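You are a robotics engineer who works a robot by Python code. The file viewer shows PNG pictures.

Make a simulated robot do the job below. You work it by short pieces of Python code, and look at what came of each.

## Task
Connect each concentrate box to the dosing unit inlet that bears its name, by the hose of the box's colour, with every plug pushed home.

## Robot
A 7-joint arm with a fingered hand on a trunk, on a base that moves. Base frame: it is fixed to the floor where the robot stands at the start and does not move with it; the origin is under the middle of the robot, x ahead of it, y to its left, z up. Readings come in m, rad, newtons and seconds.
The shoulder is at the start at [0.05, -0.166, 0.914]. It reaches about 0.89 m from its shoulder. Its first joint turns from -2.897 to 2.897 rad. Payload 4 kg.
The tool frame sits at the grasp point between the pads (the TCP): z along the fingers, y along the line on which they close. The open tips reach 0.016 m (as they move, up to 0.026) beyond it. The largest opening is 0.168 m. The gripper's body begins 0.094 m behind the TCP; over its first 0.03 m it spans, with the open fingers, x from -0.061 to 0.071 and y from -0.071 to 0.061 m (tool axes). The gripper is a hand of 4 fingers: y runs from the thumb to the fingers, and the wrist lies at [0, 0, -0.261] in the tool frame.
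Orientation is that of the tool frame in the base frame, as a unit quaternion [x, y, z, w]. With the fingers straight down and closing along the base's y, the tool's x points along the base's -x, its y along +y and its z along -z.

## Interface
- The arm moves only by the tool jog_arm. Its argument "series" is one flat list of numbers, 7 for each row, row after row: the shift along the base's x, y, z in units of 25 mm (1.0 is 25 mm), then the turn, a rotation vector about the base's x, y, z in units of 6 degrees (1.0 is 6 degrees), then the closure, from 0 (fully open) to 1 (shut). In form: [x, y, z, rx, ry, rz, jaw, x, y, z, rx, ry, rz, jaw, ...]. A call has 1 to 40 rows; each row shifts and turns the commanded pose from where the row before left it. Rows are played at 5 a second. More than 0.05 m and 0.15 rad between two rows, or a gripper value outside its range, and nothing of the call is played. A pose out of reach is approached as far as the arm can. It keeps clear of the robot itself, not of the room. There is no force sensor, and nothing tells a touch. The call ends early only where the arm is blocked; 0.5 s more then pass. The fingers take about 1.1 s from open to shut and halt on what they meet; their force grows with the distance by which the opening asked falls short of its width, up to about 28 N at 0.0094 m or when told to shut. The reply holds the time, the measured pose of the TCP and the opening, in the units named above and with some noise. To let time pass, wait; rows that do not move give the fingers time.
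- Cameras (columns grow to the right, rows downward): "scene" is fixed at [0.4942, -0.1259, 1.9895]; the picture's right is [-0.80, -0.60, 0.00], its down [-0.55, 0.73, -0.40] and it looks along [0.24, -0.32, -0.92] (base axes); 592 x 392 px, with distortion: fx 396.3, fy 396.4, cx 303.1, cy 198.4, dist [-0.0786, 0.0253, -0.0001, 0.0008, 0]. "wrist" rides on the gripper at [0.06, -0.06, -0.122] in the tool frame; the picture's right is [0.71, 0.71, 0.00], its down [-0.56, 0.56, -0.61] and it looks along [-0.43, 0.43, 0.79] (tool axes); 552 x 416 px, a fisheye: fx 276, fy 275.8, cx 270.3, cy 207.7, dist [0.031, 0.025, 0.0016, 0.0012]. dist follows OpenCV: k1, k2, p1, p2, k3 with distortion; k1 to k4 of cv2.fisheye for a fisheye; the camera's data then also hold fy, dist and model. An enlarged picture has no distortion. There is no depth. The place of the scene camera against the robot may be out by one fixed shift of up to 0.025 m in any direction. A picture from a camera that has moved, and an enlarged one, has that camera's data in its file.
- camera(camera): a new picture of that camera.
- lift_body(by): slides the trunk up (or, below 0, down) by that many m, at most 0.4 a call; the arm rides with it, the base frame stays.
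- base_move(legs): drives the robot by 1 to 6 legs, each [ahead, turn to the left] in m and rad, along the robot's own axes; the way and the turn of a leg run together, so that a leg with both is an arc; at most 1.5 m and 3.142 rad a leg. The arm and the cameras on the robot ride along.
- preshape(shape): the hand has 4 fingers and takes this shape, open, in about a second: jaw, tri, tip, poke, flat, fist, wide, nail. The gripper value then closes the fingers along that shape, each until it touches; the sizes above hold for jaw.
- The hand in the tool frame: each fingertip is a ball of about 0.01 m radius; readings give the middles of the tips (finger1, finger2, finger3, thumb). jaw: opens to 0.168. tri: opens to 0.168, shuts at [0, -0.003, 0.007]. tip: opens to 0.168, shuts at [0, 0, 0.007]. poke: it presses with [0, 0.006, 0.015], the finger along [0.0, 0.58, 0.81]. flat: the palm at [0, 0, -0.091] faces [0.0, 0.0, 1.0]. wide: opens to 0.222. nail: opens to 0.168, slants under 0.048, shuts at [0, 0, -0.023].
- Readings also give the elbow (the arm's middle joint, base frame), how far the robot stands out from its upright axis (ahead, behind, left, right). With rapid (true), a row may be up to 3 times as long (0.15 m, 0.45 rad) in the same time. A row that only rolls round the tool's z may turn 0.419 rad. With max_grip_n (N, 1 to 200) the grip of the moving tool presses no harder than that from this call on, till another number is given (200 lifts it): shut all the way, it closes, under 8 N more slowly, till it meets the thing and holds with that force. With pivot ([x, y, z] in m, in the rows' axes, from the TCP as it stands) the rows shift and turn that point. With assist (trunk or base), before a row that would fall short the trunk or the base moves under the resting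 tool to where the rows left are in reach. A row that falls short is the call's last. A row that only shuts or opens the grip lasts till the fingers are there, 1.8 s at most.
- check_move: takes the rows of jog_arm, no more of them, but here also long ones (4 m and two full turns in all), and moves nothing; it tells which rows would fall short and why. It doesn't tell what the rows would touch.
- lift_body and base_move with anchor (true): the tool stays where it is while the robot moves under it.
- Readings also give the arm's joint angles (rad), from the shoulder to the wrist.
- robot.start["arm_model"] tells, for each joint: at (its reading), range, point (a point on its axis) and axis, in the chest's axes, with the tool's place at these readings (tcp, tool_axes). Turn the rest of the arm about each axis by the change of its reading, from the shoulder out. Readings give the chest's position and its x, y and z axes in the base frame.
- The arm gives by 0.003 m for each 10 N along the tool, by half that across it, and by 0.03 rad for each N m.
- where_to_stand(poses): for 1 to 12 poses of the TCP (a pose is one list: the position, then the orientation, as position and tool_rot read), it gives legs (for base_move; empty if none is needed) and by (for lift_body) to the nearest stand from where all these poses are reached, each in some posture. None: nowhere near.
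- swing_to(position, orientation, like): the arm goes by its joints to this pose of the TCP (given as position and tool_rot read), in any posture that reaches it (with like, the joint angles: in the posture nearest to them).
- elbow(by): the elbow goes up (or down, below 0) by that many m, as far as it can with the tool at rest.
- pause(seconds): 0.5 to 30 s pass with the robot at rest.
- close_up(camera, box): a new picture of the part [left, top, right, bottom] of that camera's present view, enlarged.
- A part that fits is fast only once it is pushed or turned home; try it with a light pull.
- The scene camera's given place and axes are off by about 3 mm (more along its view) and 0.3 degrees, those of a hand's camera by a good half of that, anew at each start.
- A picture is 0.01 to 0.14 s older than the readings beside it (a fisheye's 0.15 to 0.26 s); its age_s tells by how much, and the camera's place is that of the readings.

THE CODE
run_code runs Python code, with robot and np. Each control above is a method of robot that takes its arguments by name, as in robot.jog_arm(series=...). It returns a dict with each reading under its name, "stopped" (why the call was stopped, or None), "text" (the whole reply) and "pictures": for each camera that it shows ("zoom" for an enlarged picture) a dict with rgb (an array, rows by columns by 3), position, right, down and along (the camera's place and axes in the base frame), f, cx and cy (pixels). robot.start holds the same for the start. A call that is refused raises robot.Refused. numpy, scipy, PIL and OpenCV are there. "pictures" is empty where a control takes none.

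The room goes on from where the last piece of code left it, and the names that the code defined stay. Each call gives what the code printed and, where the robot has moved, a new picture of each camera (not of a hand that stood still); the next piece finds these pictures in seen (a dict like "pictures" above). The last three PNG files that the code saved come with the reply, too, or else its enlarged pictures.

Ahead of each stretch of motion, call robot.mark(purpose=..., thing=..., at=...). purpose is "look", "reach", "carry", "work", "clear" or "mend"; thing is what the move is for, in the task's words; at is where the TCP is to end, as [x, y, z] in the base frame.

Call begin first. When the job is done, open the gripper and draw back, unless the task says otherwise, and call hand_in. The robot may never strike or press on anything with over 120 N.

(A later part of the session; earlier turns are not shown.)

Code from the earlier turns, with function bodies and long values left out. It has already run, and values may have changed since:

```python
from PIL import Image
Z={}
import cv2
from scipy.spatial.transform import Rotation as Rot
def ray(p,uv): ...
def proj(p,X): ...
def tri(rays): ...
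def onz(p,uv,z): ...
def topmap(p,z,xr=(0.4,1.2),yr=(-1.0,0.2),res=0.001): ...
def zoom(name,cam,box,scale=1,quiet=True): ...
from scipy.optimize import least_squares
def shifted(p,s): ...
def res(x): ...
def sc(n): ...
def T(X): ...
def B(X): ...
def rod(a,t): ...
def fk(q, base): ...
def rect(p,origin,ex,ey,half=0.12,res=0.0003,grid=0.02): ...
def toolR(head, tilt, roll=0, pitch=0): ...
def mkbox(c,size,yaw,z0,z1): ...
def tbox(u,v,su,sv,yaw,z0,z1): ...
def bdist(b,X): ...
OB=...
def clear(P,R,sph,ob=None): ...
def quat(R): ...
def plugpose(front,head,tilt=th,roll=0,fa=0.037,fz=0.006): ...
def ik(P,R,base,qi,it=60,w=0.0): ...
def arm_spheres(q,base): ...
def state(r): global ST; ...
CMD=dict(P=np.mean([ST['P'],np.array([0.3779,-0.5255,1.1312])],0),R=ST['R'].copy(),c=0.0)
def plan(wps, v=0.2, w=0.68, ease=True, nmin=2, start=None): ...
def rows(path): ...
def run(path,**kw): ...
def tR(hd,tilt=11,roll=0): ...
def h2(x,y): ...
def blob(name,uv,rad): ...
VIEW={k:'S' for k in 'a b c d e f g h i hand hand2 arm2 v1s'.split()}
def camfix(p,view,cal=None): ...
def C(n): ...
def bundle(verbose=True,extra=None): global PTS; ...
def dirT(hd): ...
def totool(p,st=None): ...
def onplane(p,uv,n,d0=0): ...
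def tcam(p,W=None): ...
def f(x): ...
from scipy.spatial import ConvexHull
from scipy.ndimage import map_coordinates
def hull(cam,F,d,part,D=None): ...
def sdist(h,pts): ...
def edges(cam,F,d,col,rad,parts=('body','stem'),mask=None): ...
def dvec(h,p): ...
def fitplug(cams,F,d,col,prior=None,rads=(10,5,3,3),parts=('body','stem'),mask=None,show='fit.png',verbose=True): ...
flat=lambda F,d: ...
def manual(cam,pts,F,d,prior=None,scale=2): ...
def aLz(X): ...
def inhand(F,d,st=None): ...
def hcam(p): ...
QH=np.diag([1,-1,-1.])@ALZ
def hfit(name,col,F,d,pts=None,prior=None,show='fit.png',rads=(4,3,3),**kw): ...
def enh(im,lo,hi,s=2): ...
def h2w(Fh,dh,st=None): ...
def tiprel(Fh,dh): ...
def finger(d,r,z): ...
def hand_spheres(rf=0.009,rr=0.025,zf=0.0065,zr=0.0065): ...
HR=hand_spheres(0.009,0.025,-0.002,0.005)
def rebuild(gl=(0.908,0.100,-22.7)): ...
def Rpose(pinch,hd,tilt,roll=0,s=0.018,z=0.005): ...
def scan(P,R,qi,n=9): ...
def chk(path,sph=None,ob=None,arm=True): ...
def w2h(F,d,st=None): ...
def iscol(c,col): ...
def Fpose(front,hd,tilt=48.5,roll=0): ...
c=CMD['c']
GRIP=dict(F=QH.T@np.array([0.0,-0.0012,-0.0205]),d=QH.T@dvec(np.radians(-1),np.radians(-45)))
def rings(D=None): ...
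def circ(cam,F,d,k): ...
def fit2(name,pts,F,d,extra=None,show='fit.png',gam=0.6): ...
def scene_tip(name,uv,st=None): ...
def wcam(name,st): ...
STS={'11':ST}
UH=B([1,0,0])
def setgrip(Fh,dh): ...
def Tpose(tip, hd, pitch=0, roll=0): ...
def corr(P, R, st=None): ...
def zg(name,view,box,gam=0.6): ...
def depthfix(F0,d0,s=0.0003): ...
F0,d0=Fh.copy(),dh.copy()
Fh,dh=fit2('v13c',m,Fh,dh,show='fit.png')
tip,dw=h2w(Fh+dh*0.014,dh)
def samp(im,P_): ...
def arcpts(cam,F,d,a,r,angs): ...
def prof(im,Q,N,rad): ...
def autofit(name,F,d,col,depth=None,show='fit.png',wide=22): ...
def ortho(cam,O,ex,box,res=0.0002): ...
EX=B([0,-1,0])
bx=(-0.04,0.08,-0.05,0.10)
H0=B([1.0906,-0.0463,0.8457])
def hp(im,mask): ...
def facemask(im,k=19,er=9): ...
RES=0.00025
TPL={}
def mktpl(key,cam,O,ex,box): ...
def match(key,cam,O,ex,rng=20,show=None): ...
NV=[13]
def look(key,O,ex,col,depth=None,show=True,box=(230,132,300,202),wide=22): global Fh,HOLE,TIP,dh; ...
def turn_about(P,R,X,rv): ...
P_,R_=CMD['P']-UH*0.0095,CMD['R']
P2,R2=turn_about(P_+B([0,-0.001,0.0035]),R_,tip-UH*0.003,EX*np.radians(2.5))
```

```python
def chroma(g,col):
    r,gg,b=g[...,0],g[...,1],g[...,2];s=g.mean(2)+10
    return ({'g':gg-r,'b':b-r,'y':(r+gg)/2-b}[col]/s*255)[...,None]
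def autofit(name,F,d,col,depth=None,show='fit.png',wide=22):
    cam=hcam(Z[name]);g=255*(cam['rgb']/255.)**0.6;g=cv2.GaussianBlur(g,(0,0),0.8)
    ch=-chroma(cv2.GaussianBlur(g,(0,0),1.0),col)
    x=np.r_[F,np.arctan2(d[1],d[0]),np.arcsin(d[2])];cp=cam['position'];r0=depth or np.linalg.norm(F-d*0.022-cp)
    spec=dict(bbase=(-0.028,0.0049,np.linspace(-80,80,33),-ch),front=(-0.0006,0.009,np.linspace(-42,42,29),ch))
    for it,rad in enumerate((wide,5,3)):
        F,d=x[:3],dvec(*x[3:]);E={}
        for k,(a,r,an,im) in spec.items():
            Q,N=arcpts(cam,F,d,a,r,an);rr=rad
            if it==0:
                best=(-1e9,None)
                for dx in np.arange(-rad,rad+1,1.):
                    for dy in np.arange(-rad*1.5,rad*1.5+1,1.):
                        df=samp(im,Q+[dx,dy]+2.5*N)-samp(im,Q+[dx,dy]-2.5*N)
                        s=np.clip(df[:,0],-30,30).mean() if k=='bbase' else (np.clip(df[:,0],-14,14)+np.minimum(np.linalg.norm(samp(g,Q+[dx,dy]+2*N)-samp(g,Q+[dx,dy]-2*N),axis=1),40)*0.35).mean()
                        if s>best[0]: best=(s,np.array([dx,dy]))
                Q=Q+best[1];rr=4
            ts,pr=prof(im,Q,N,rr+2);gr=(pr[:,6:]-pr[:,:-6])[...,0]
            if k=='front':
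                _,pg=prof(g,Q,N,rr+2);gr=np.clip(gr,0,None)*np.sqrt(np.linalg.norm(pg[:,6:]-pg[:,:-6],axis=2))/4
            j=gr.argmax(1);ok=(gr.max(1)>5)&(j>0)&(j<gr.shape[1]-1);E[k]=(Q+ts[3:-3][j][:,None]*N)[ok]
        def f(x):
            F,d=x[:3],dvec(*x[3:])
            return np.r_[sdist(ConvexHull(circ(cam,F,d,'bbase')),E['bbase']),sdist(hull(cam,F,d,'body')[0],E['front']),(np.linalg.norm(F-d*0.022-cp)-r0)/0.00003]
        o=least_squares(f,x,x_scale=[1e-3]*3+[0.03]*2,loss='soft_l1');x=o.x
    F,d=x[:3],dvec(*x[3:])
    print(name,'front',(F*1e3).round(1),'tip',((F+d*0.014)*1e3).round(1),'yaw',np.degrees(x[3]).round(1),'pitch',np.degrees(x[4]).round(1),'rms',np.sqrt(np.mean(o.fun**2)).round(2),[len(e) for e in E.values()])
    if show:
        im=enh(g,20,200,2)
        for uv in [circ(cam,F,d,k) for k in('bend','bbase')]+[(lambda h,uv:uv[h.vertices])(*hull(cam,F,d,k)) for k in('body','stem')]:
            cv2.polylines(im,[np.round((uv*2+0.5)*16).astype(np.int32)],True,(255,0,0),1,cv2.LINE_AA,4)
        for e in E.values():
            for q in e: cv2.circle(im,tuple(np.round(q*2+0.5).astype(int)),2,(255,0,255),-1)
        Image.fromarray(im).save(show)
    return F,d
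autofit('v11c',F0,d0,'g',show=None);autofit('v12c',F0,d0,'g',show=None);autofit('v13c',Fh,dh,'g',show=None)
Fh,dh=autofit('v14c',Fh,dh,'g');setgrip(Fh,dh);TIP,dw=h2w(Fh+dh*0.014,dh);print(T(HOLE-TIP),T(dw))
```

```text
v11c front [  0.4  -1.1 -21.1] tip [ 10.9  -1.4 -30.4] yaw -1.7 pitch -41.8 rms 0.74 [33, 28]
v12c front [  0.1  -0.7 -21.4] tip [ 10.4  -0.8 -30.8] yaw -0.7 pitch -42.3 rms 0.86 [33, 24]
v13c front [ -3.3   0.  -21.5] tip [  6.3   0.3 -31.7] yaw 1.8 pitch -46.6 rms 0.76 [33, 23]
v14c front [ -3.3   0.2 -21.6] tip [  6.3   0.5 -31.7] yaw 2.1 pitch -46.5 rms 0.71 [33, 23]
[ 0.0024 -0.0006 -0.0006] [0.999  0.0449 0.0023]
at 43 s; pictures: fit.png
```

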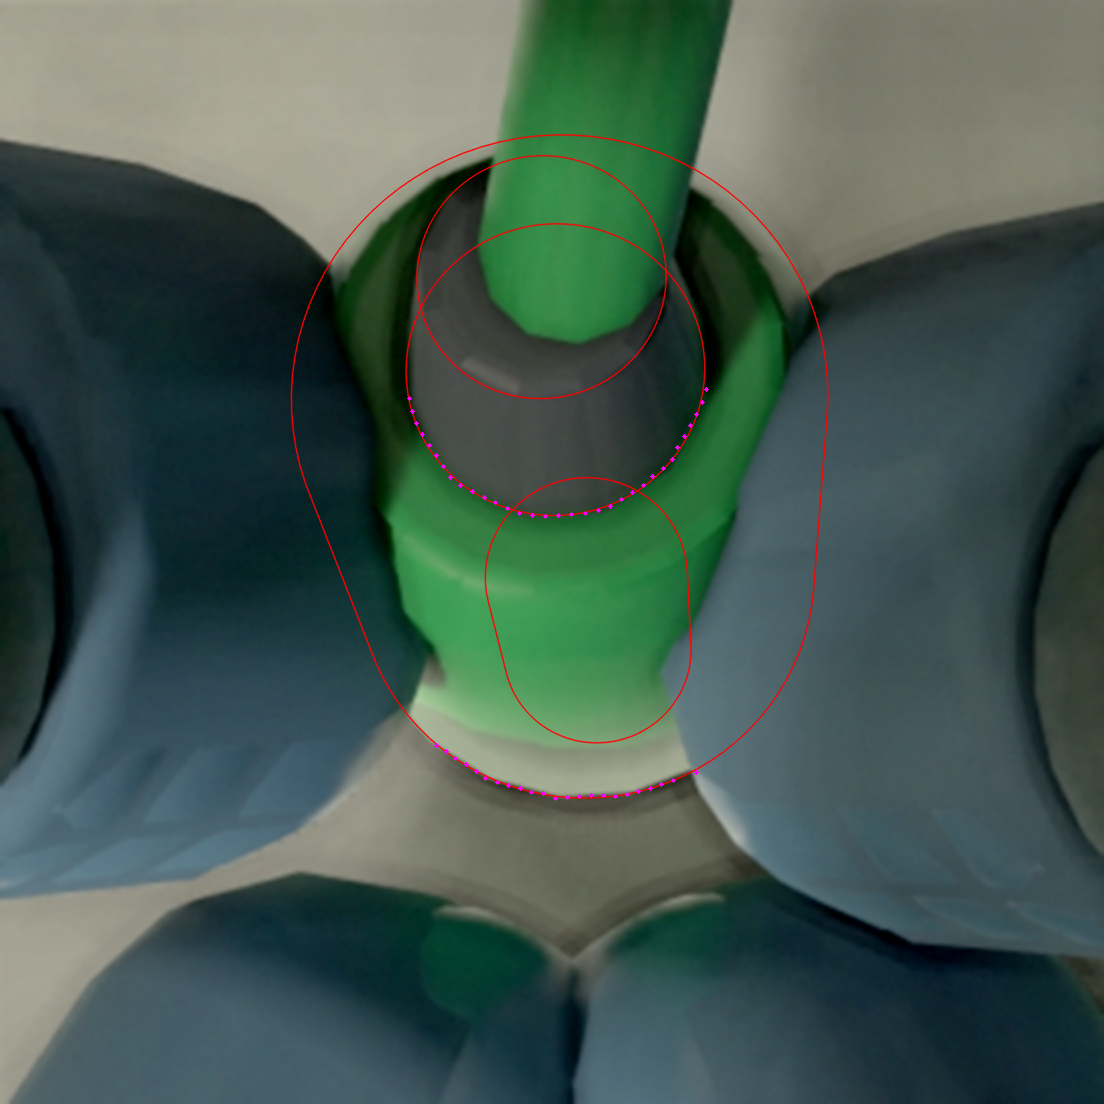

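```python
P2,R2=turn_about(CMD['P'],CMD['R'],TIP,np.array([0,0,np.radians(-2.4)]));P2=P2+B([0,-0.0006,-0.0001])
robot.mark(purpose='work',thing='green hose plug into the FLOOR inlet',at=(P2+UH*0.006).tolist())
r=run([(P2,R2,c),(P2+UH*0.002,R2,c),(P2+UH*0.004,R2,c),(P2+UH*0.006,R2,c)])
e=look('iF',H0,EX,'g')
```

```text
t 44.7 stopped None | TCP(table) [ 1.064  -0.0455  0.8645] err mm [-2.8342 -0.8656  0.8934] rot err deg [0.01 0.37 0.37]
 gap 0.0316 tips [[0.0181, -0.0004, 0.0026], [-0.0005, 0.0087, -0.0007], [-0.0088, -0.0002, -0.0014], [0.0001, -0.0216, 0.0041]] q [ 1.044 -1.185  0.799  1.714  0.115 -0.175 -0.656] base [0.3278, -0.0514, -0.318, 1.0963]
v15c front [ -3.3   0.  -21.5] tip [  6.4   0.3 -31.6] yaw 1.7 pitch -46.2 rms 0.74 [33, 23]
  hole [ 1.0906 -0.0461  0.8474] 0.94 | hole-tip mm: ahead -0.7 left -0.5 up 0.1 | plug yaw 0.4 pitch 0.1
at 45 s; pictures: scene, wrist, fit15.png
```

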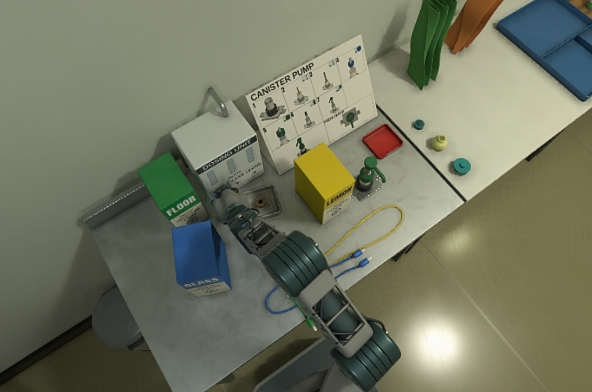

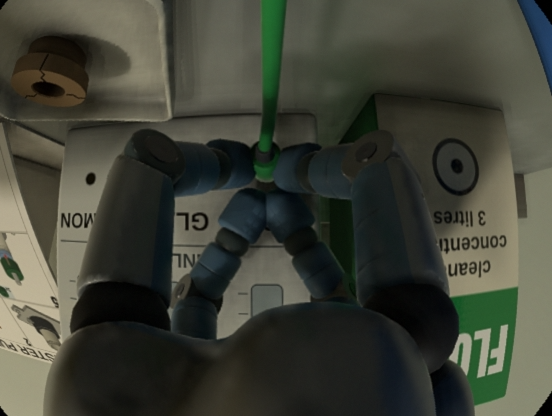

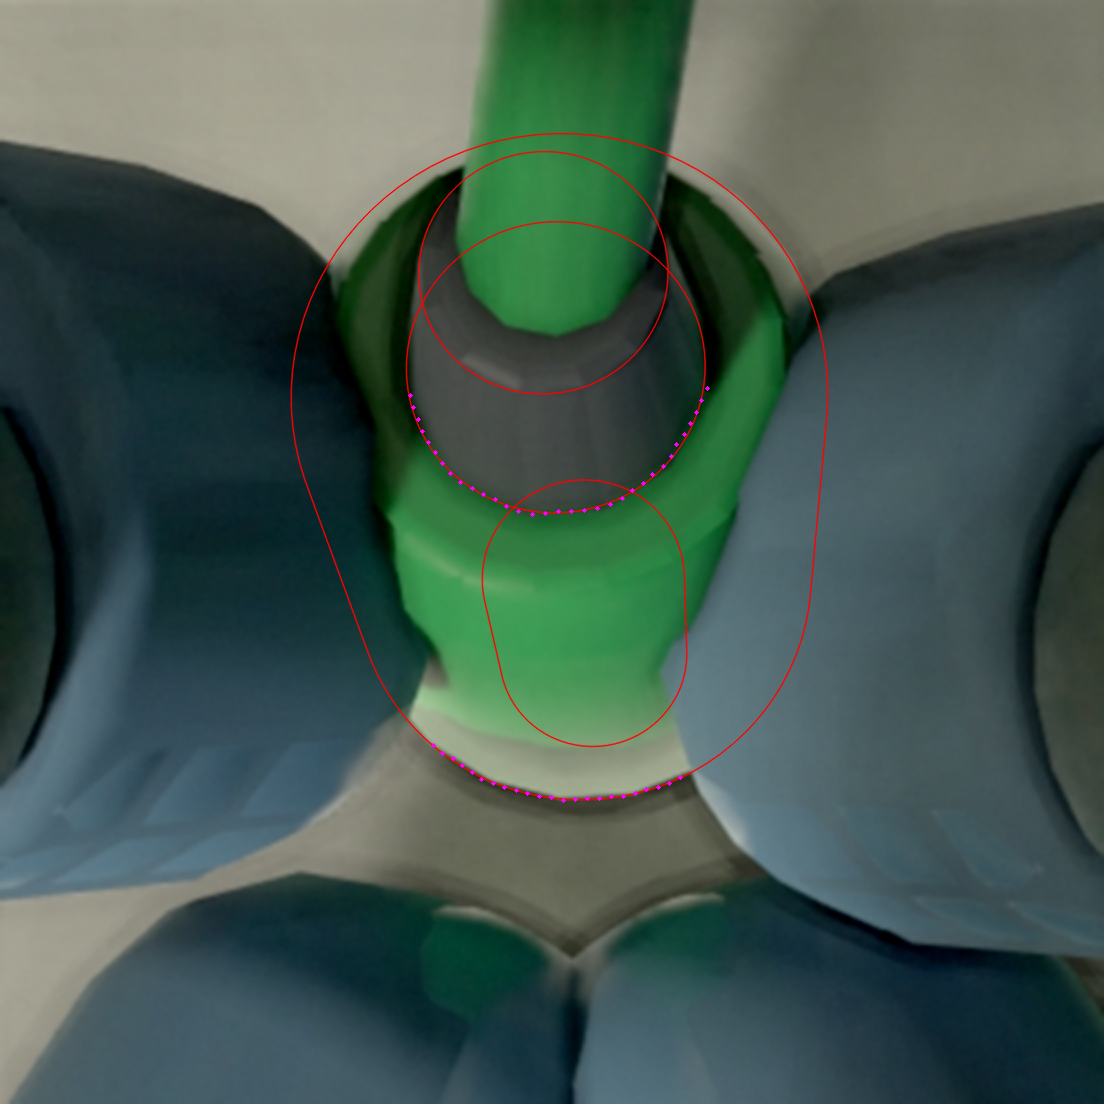

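```python
P2,R2=CMD['P']+B([0,-0.0007,0]),CMD['R']
r=run([(P2,R2,c),(P2+UH*0.0015,R2,c),(P2+UH*0.003,R2,c)])
e=look('iF',H0,EX,'g')
```

```text
t 45.6 stopped None | TCP(table) [ 1.0672 -0.0464  0.8633] err mm [-2.6131 -1.0048 -0.3066] rot err deg [0.01 0.37 0.37]
 gap 0.0316 tips [[0.0181, -0.0004, 0.0026], [-0.0005, 0.0087, -0.0007], [-0.0088, -0.0002, -0.0014], [0.0002, -0.0195, 0.0037]] q [ 1.04  -1.178  0.803  1.707  0.112 -0.168 -0.661] base [0.3278, -0.0514, -0.318, 1.0959]
v16c front [ -3.1   0.2 -21.3] tip [  6.7   0.6 -31.3] yaw 2.3 pitch -45.4 rms 0.71 [33, 23]
  hole [ 1.0906 -0.0458  0.8462] 0.96 | hole-tip mm: ahead -3.9 left 0.4 up -0.3 | plug yaw 0.8 pitch 0.9
at 46 s; pictures: scene, wrist, fit16.png
```

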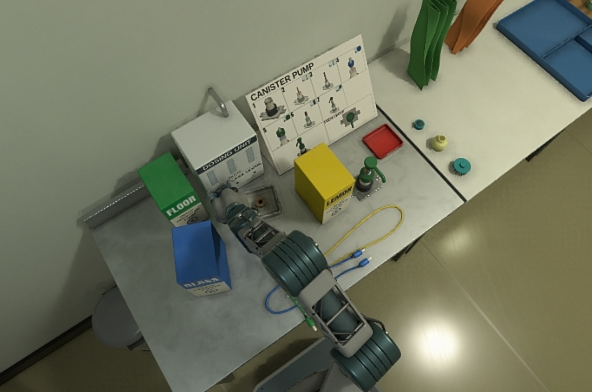

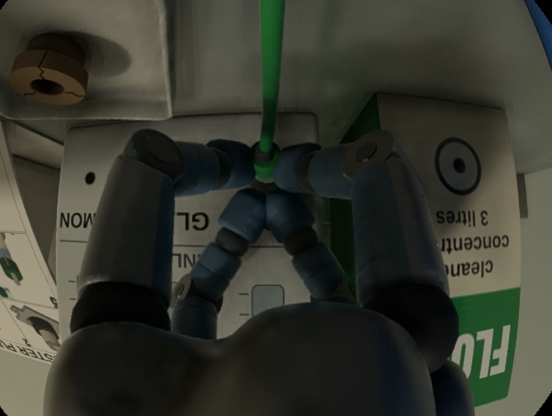

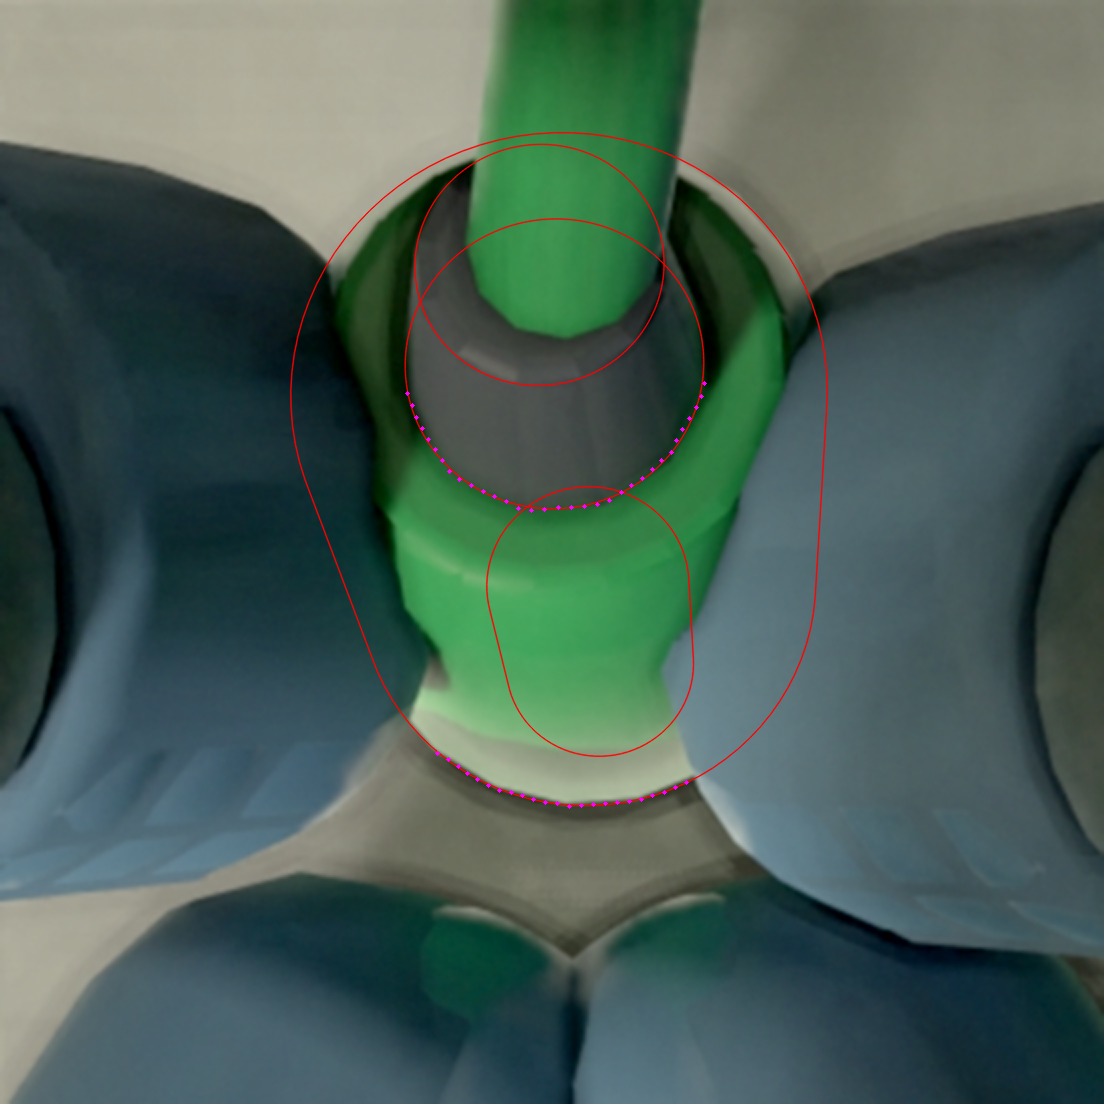

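```python
P2,R2=CMD['P'],CMD['R']
robot.mark(purpose='work',thing='green hose plug into the FLOOR inlet',at=(P2+UH*0.0115).tolist())
r=run([(P2+UH*u,R2,c) for u in(0.003,0.006,0.009,0.0115)])
e=look('iF',H0,EX,'g')
p=zoom('s17','scene',[200,170,250,210],2)
```

```text
t 46.6 stopped None | TCP(table) [ 1.0742 -0.0458  0.8641] err mm [-7.1529 -0.4091  0.4934] rot err deg [-0.03  0.59 -0.31]
 gap 0.0315 tips [[0.0181, -0.0004, 0.0026], [-0.0005, 0.0087, -0.0007], [-0.0088, -0.0002, -0.0014], [0.0002, -0.0195, 0.0037]] q [ 1.018 -1.154  0.819  1.674  0.113 -0.145 -0.656] base [0.3278, -0.0514, -0.318, 1.0956]
v17c front [ -3.1  -0.  -21.3] tip [  6.7   0.2 -31.2] yaw 1.3 pitch -45.1 rms 0.69 [33, 24]
  hole [ 1.0906 -0.0461  0.8471] 0.97 | hole-tip mm: ahead -10.7 left 0.2 up -0.2 | plug yaw -0.6 pitch 1.0
at 47 s; pictures: scene, wrist, fit17.png, s17.png
```

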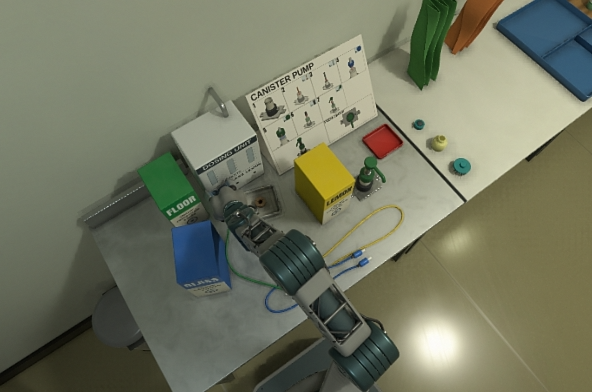

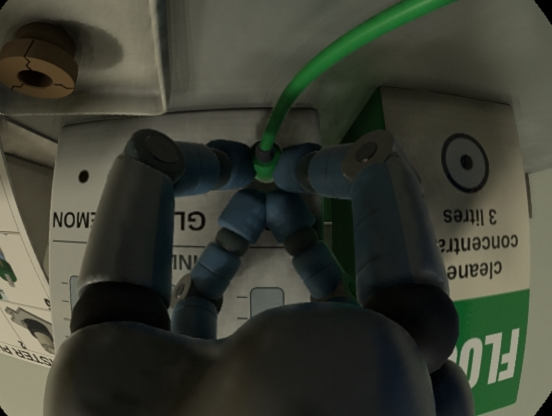

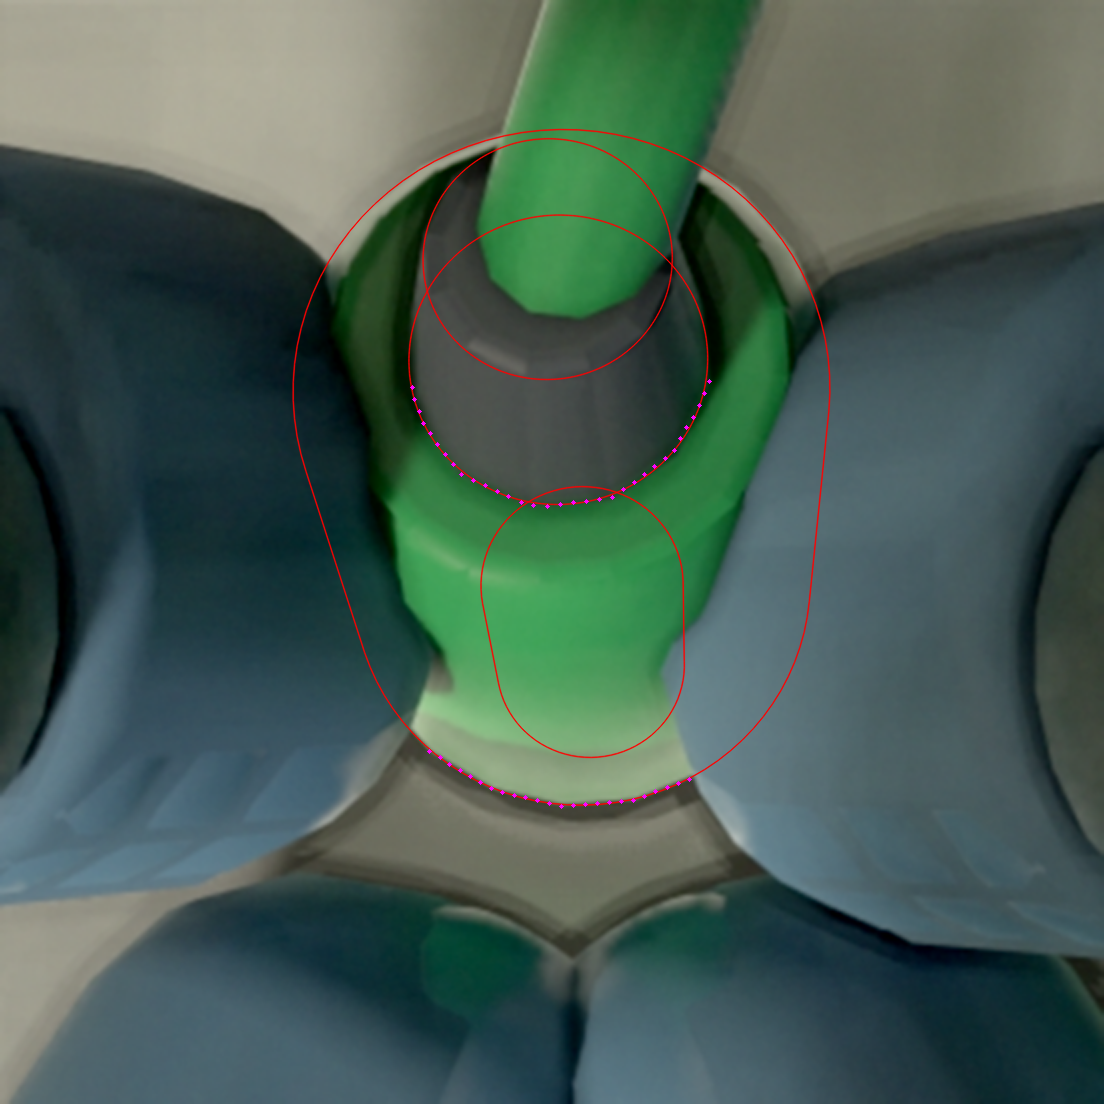

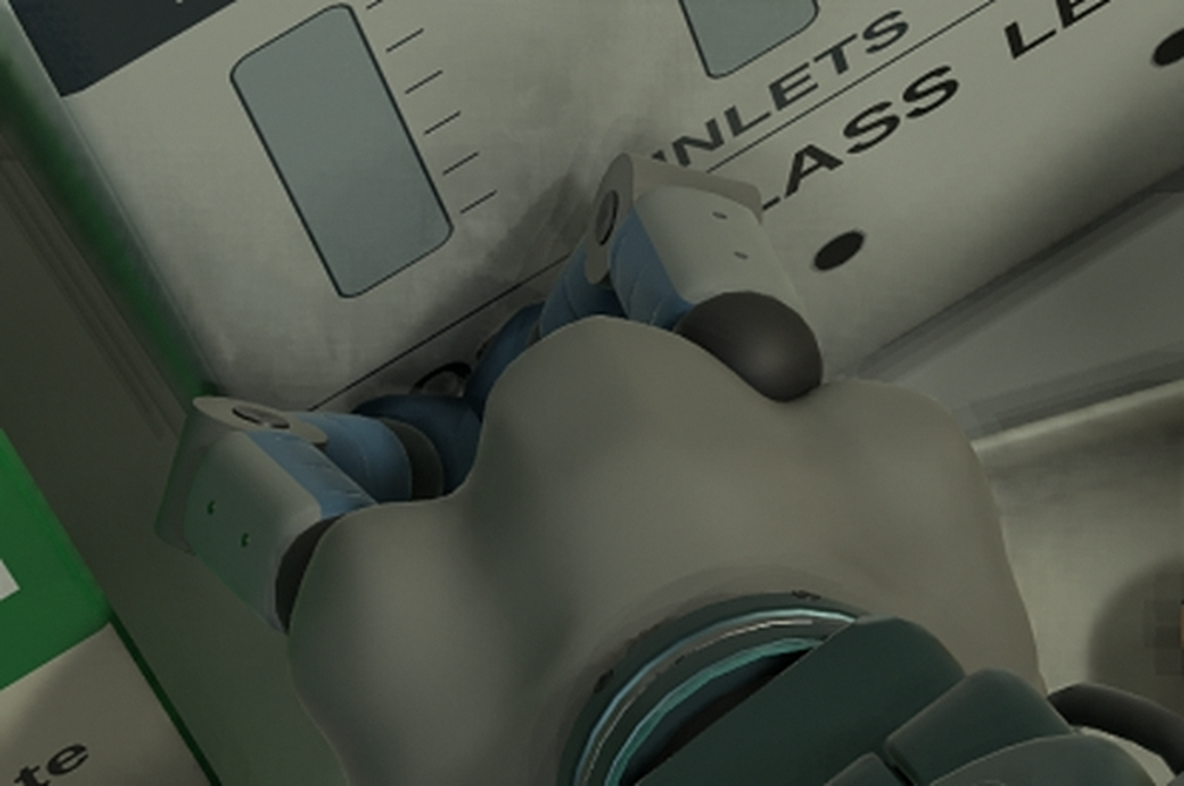

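```python
P2,R2=CMD['P'],CMD['R']
r=run([(P2+UH*u,R2,c) for u in(0.0015,0.003,0.003)])
e=look('iF',H0,EX,'g')
```

```text
t 47.2 stopped None | TCP(table) [ 1.075  -0.045   0.8618] err mm [-9.3581  0.3773 -1.8066] rot err deg [-0.03  0.59 -0.31]
 gap 0.0314 tips [[0.0181, -0.0004, 0.0026], [0.0001, 0.007, -0.001], [-0.0088, -0.0002, -0.0014], [0.0002, -0.0195, 0.0037]] q [ 1.014 -1.148  0.822  1.667  0.113 -0.141 -0.658] base [0.3277, -0.0514, -0.318, 1.0956]
v18c front [ -3.1  -0.  -21.2] tip [  6.8   0.2 -31.2] yaw 1.2 pitch -45.0 rms 0.75 [33, 24]
  hole [ 1.0906 -0.0457  0.845 ] 0.98 | hole-tip mm: ahead -11.5 left -0.2 up -0.1 | plug yaw -0.6 pitch 1.1
at 47 s; pictures: scene, wrist, fit18.png
```

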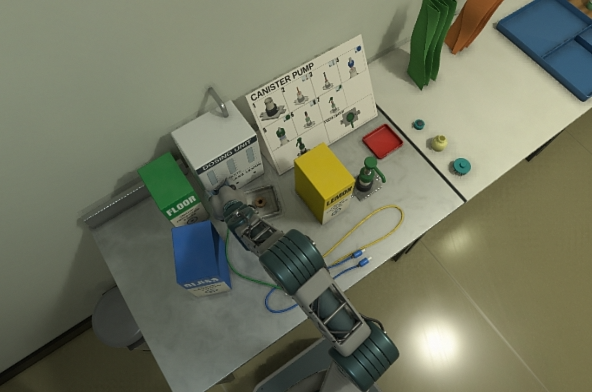

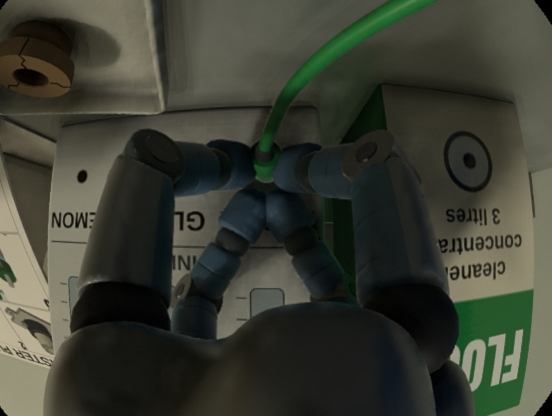

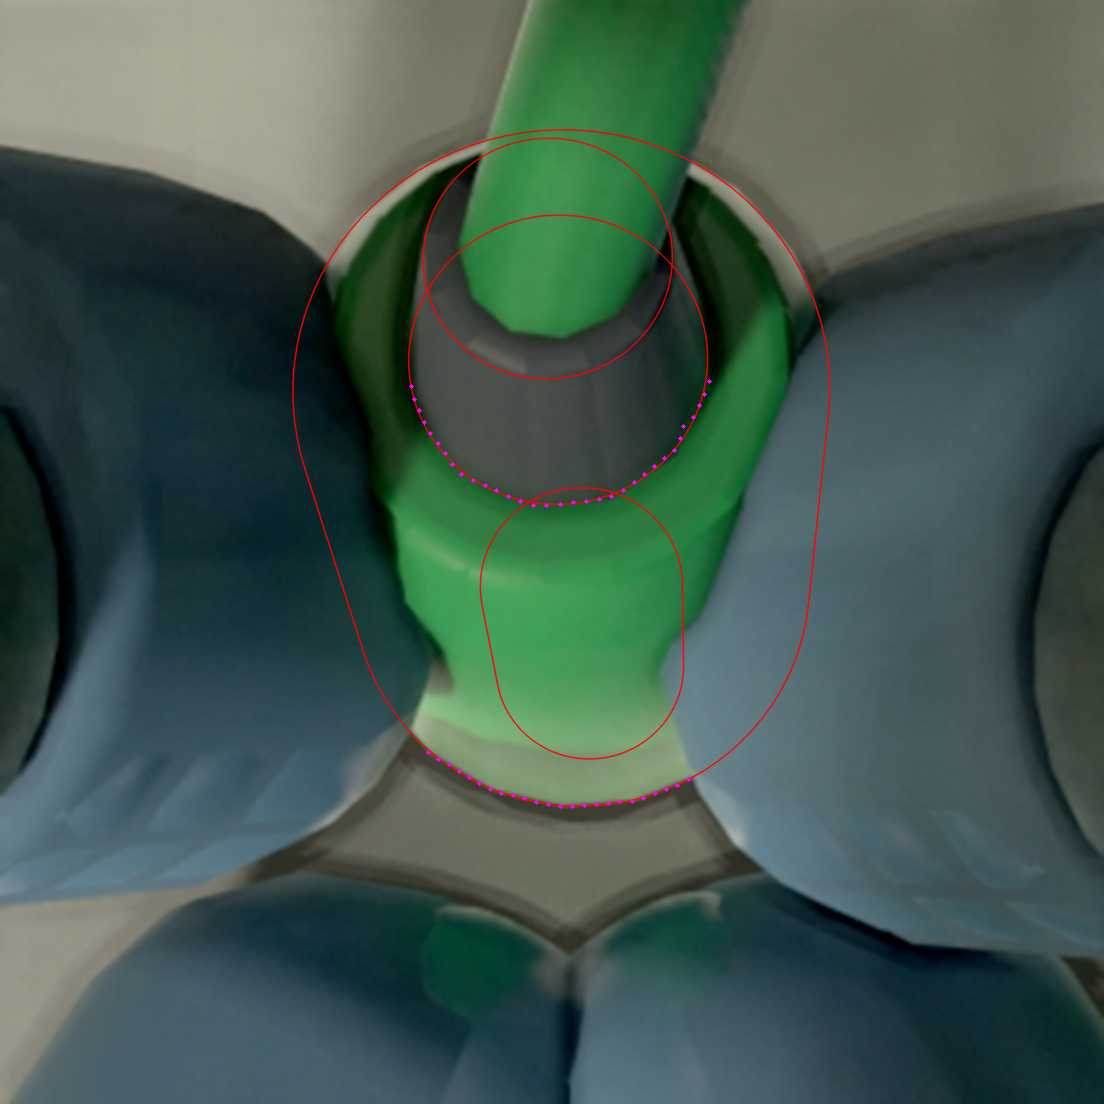

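```python
pin=ST['P']+ST['R']@((ST['tips'][0]+ST['tips'][3])/2)
pinC=pin+(CMD['P']-ST['P'])*1.0
P2,R2=CMD['P'],CMD['R']
path=[]
for a,u in((2,0),(4,0),(6,0.0005),(7,0.001),(7,0.001)):
    P_,R_=turn_about(P2,R2,pinC,EX*np.radians(a));path.append((P_+UH*u,R_,c))
chk(path,HR)
r=run(path)
dh=dvec(np.radians(1),np.radians(-51));Fh=QH@((ST['tips'][0]+ST['tips'][3])/2)+np.array([-0.003,0,-0.002])+dh*0.021
e=look('iF',H0,EX,'g',depth=np.linalg.norm(GRIP['Fh']-GRIP['dh']*0.022-hcam(Z['v18c'])['position']))
```

```text
5 rows; hand {'floor': 0.0172, 'glass': 0.0151, 'dos': -0.0058, 'tray': 0.0226, 'table': 0.0381} arm {'glass': 0.0288} [ 1.06 -1.21  0.86  1.71  0.14 -0.35 -0.63]
every row is in reach

t 48.4 stopped None | TCP(table) [ 1.0753 -0.0451  0.8619] err mm [-8.5058  0.2805 -2.4843] rot err deg [0.08 0.87 0.05]
 gap 0.0315 tips [[0.0181, -0.0004, 0.0026], [-0.0002, 0.0088, -0.001], [-0.0088, -0.0002, -0.0014], [0.0002, -0.0196, 0.0027]] q [ 1.054 -1.206  0.853  1.723  0.143 -0.342 -0.63 ] base [0.3278, -0.0514, -0.318, 1.0956]
v19c front [ -4.3  -0.1 -22.4] tip [  4.7   0.1 -33.1] yaw 1.2 pitch -49.9 rms 0.71 [33, 23]
  hole [ 1.0906 -0.0458  0.8451] 0.96 | hole-tip mm: ahead -14.0 left -0.4 up -0.5 | plug yaw -0.3 pitch 2.9
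at 48 s; pictures: scene, wrist, fit19.png
```

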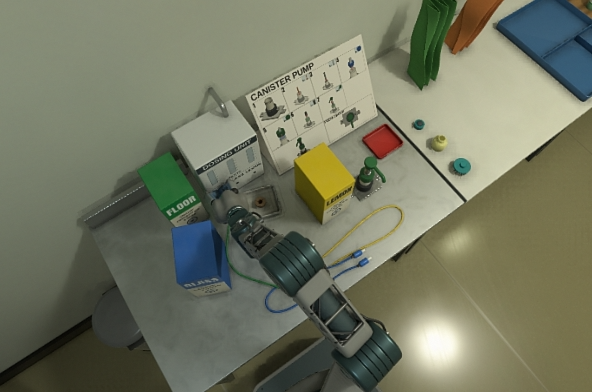

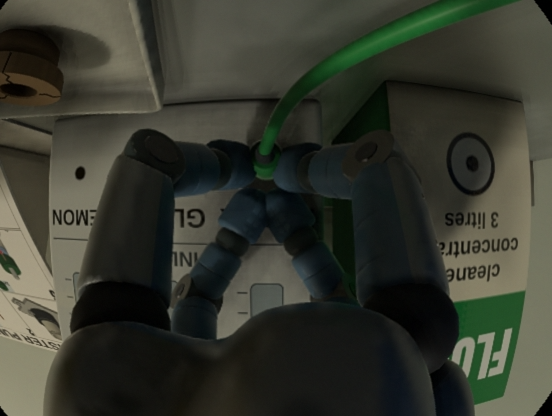

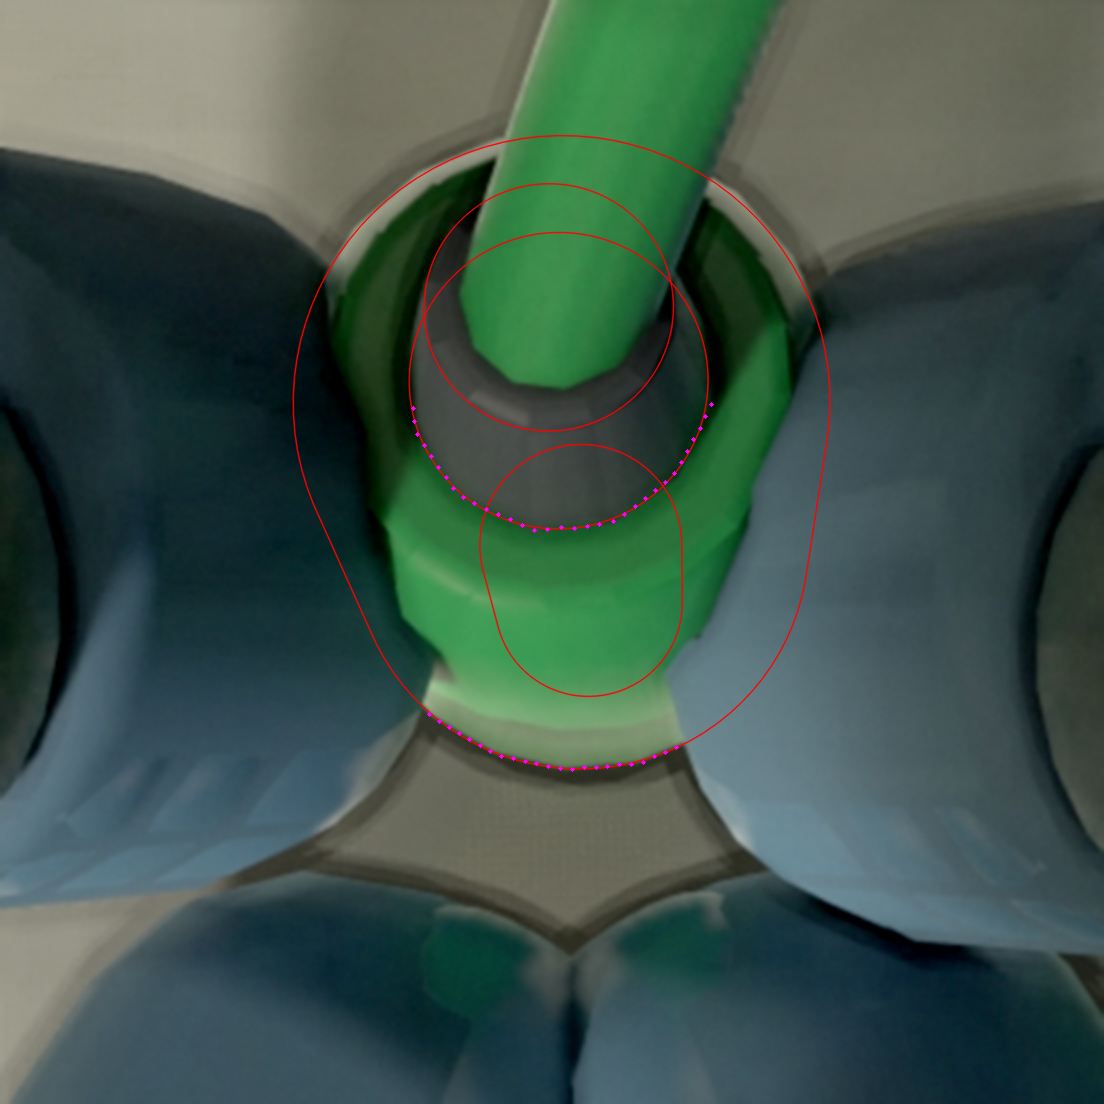

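```python
DEP=np.linalg.norm(Fh-dh*0.022-hcam(Z['v19c'])['position'])
pinC=CMD['P']+CMD['R']@((ST['tips'][0]+ST['tips'][3])/2)
P2,R2=CMD['P'],CMD['R'];path=[]
for a,u in((1.5,0.0005),(3,0.001),(3,0.001)):
    P_,R_=turn_about(P2,R2,pinC,EX*np.radians(a));path.append((P_+UH*u,R_,c))
r=run(path);e=look('iF',H0,EX,'g',depth=DEP,show=False)
lag=T(CMD['P']-ST['P'])[0];P2,R2=CMD['P'],CMD['R']
robot.mark(purpose='work',thing='light pull on the green plug',at=(P2-UH*(lag+0.004)).tolist())
r=run([(P2-UH*u,R2,c) for u in(lag*0.5,lag,lag+0.004,lag+0.004)]);e=look('iF',H0,EX,'g',depth=DEP)
```

```text
t 49.1 stopped None | TCP(table) [ 1.0751 -0.0451  0.8623] err mm [-9.0657  0.3133 -2.3758] rot err deg [-0.05  1.12  0.23]
 gap 0.0319 tips [[0.0181, -0.0004, 0.0026], [-0.0002, 0.0092, 0.0005], [-0.0088, -0.0002, -0.0014], [0.0002, -0.0196, 0.0027]] q [ 1.068 -1.227  0.869  1.738  0.155 -0.422 -0.618] base [0.3278, -0.0514, -0.318, 1.0956]
v20c front [ -5.  -0. -23.] tip [  3.5   0.1 -34.2] yaw 1.2 pitch -52.7 rms 0.61 [32, 21]
  hole [ 1.0906 -0.0456  0.8456] 0.98 | hole-tip mm: ahead -14.6 left -0.2 up -0.2 | plug yaw -0.2 pitch 2.9
t 50.3 stopped None | TCP(table) [ 1.0745 -0.0456  0.8648] err mm [ 3.4281 -0.1896  0.1242] rot err deg [-0.07 -0.13  0.21]
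 gap 0.0307 tips [[0.0178, -0.0003, 0.0041], [-0.0002, 0.0092, 0.0005], [-0.0099, 0.0003, -0.0008], [-0.0001, -0.0196, 0.0033]] q [ 1.08  -1.244  0.866  1.765  0.169 -0.468 -0.606] base [0.3279, -0.0514, -0.318, 1.0957]
v21c front [ -6.5   0.  -24. ] tip [  1.5   0.1 -35.4] yaw 0.9 pitch -55.0 rms 0.76 [33, 22]
  hole [ 1.0906 -0.0459  0.8462] 1.0 | hole-tip mm: ahead -14.4 left 0.0 up -0.5 | plug yaw -0.4 pitch 1.8
at 50 s; pictures: scene, wrist, fit21.png
```

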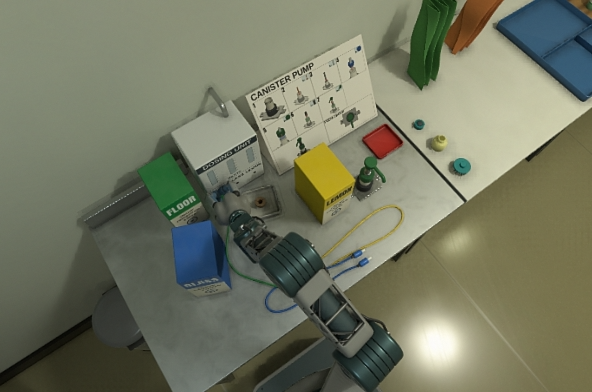

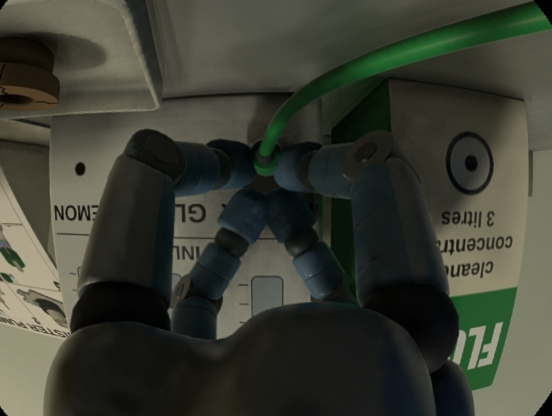

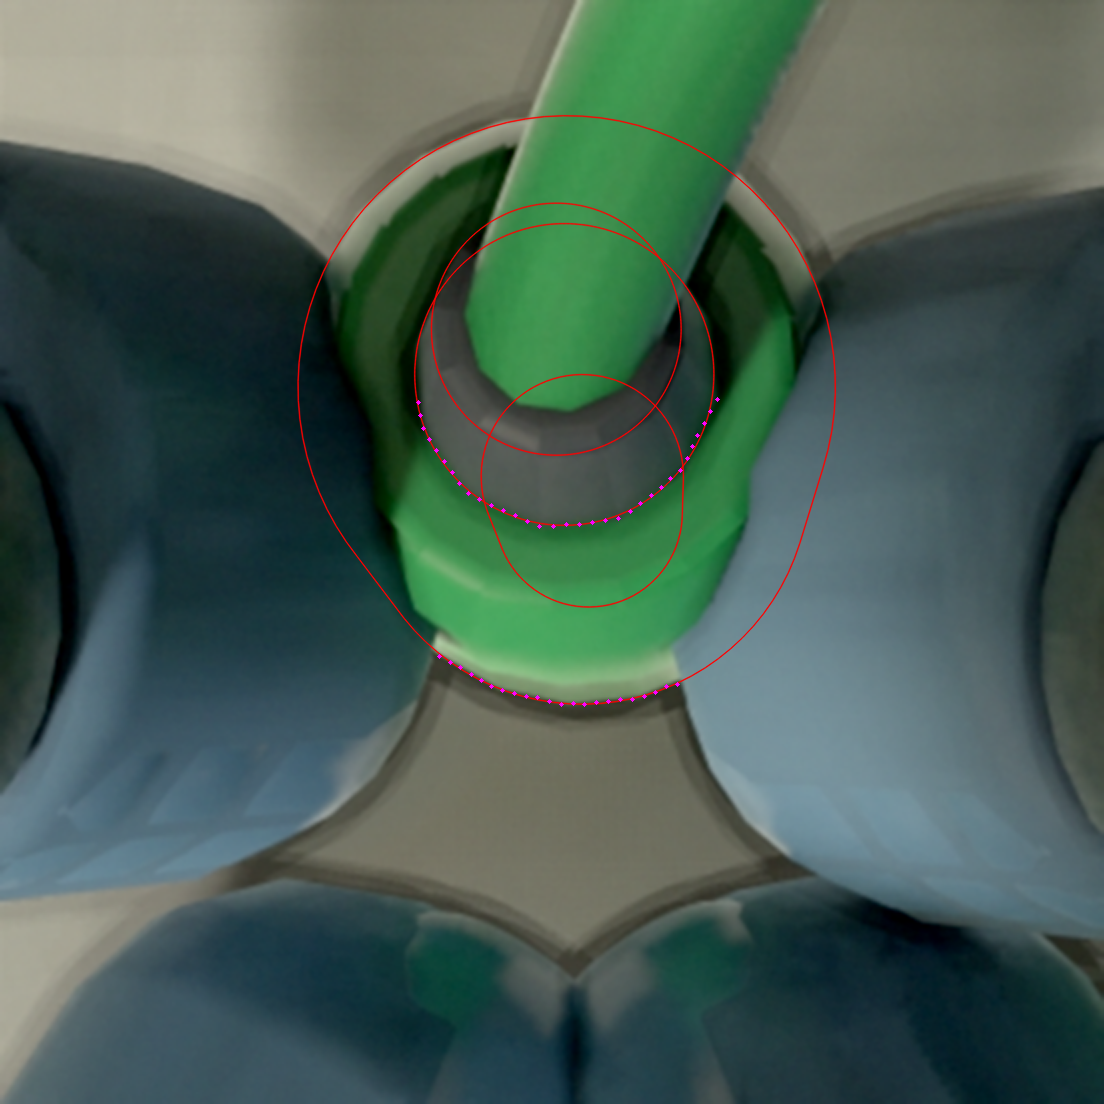

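```python
ZT=0.801
g=np.array([onz(C('e'),q,1.004) for q in[(184,128),(317,103),(342,287),(201,317)]]);print(T(g),T(g.mean(0)))
rebuild();OB['glass']['c'][2]+=0.002
Pn=CMD['P']+UH*0.0035;R_=CMD['R'];up=np.array([0,0,1.])
rel=[(Pn+UH*0.002,R_,0.83),(Pn-UH*0.003+up*0.003,R_,0.79),(Pn-UH*0.011+up*0.009,R_,0.76)]
GC=B([0.908,0.100,0])
wp=[(B([1.025,-0.056,0.915]),tR(0,48),0.74),(B([0.965,-0.06,1.01]),tR(-15,28),0.62),(B([0.92,0.02,1.065]),tR(-48,8),0.25),(GC+up*1.04,tR(-67.7,0),0.0)]
path=rel+plan(wp,start=rel[-1]);chk(path[3:]);chk(path)
```

```text
[[0.9966 0.1196 1.004 ]
 [0.9557 0.0252 1.004 ]
 [0.8192 0.0818 1.004 ]
 [0.859  0.177  1.004 ]] [0.9076 0.1009 1.004 ]
15 rows; hand {'floor': 0.0162, 'glass': 0.0153, 'dos': 0.0086, 'tray': 0.0346} arm {'glass': 0.0479} [ 0.8  -1.19  0.46  1.28 -0.    1.4   0.79]
every row is in reach

18 rows; hand {'floor': 0.011, 'glass': 0.0113, 'dos': -0.0108, 'tray': 0.0211, 'table': 0.0357} arm {'glass': 0.0336} [ 0.8  -1.19  0.46  1.28 -0.    1.4   0.79]
every row is in reach
at 50 s; pictures: scene, wrist
```

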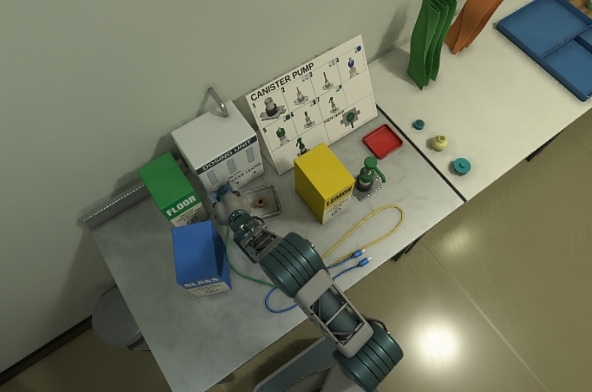

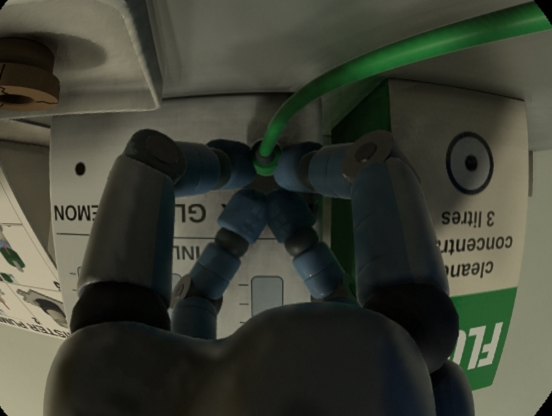

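```python
robot.mark(purpose='clear',thing='green hose plug',at=wp[0][0].tolist())
r=run(path[:7])
robot.mark(purpose='reach',thing='GLASS box',at=path[-1][0].tolist())
r=run(path[7:]);STS['22']=ST
p=zoom('s22','scene',[200,170,260,220],2);VIEW['s22']='S'
p=zoom('s22b','scene',[215,215,365,335],2);VIEW['s22b']='S'
Z['v22']=robot.camera(camera='wrist')['pictures']['wrist'];VIEW['v22']='22'
Image.fromarray(Z['v22']['rgb']).resize((1104,832),Image.LANCZOS).save('w0.png')
```

```text
t 52.2 stopped None | TCP(table) [ 0.9923 -0.0612  0.9646] err mm [-0.2974 -2.3873 -0.0773] rot err deg [ 0.29 -0.14 -0.19]
 gap 0.0527 tips [[0.0361, 0.0002, 0.0072], [0.0001, 0.0362, 0.007], [-0.0364, -0.0001, 0.0073], [0.0005, -0.0368, 0.0065]] q [ 1.121 -1.285  0.394  1.871  0.152  0.218 -0.62 ] base [0.3279, -0.0514, -0.318, 1.0962]
t 54.8 stopped None | TCP(table) [0.9078 0.0982 1.0404] err mm [-0.1793 -1.8006  0.4   ] rot err deg [-0.16  0.01  0.01]
 gap 0.1677 tips [[0.0938, -0.0006, 0.0075], [-0.0005, 0.0931, 0.0076], [-0.0924, 0.0002, 0.0067], [-0.0003, -0.0931, 0.0077]] q [ 0.806 -1.199  0.476  1.243  0.012  1.424  0.777] base [0.3278, -0.0514, -0.318, 1.092]
at 55 s; pictures: scene, wrist, s22.png, s22b.png, w0.png
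```

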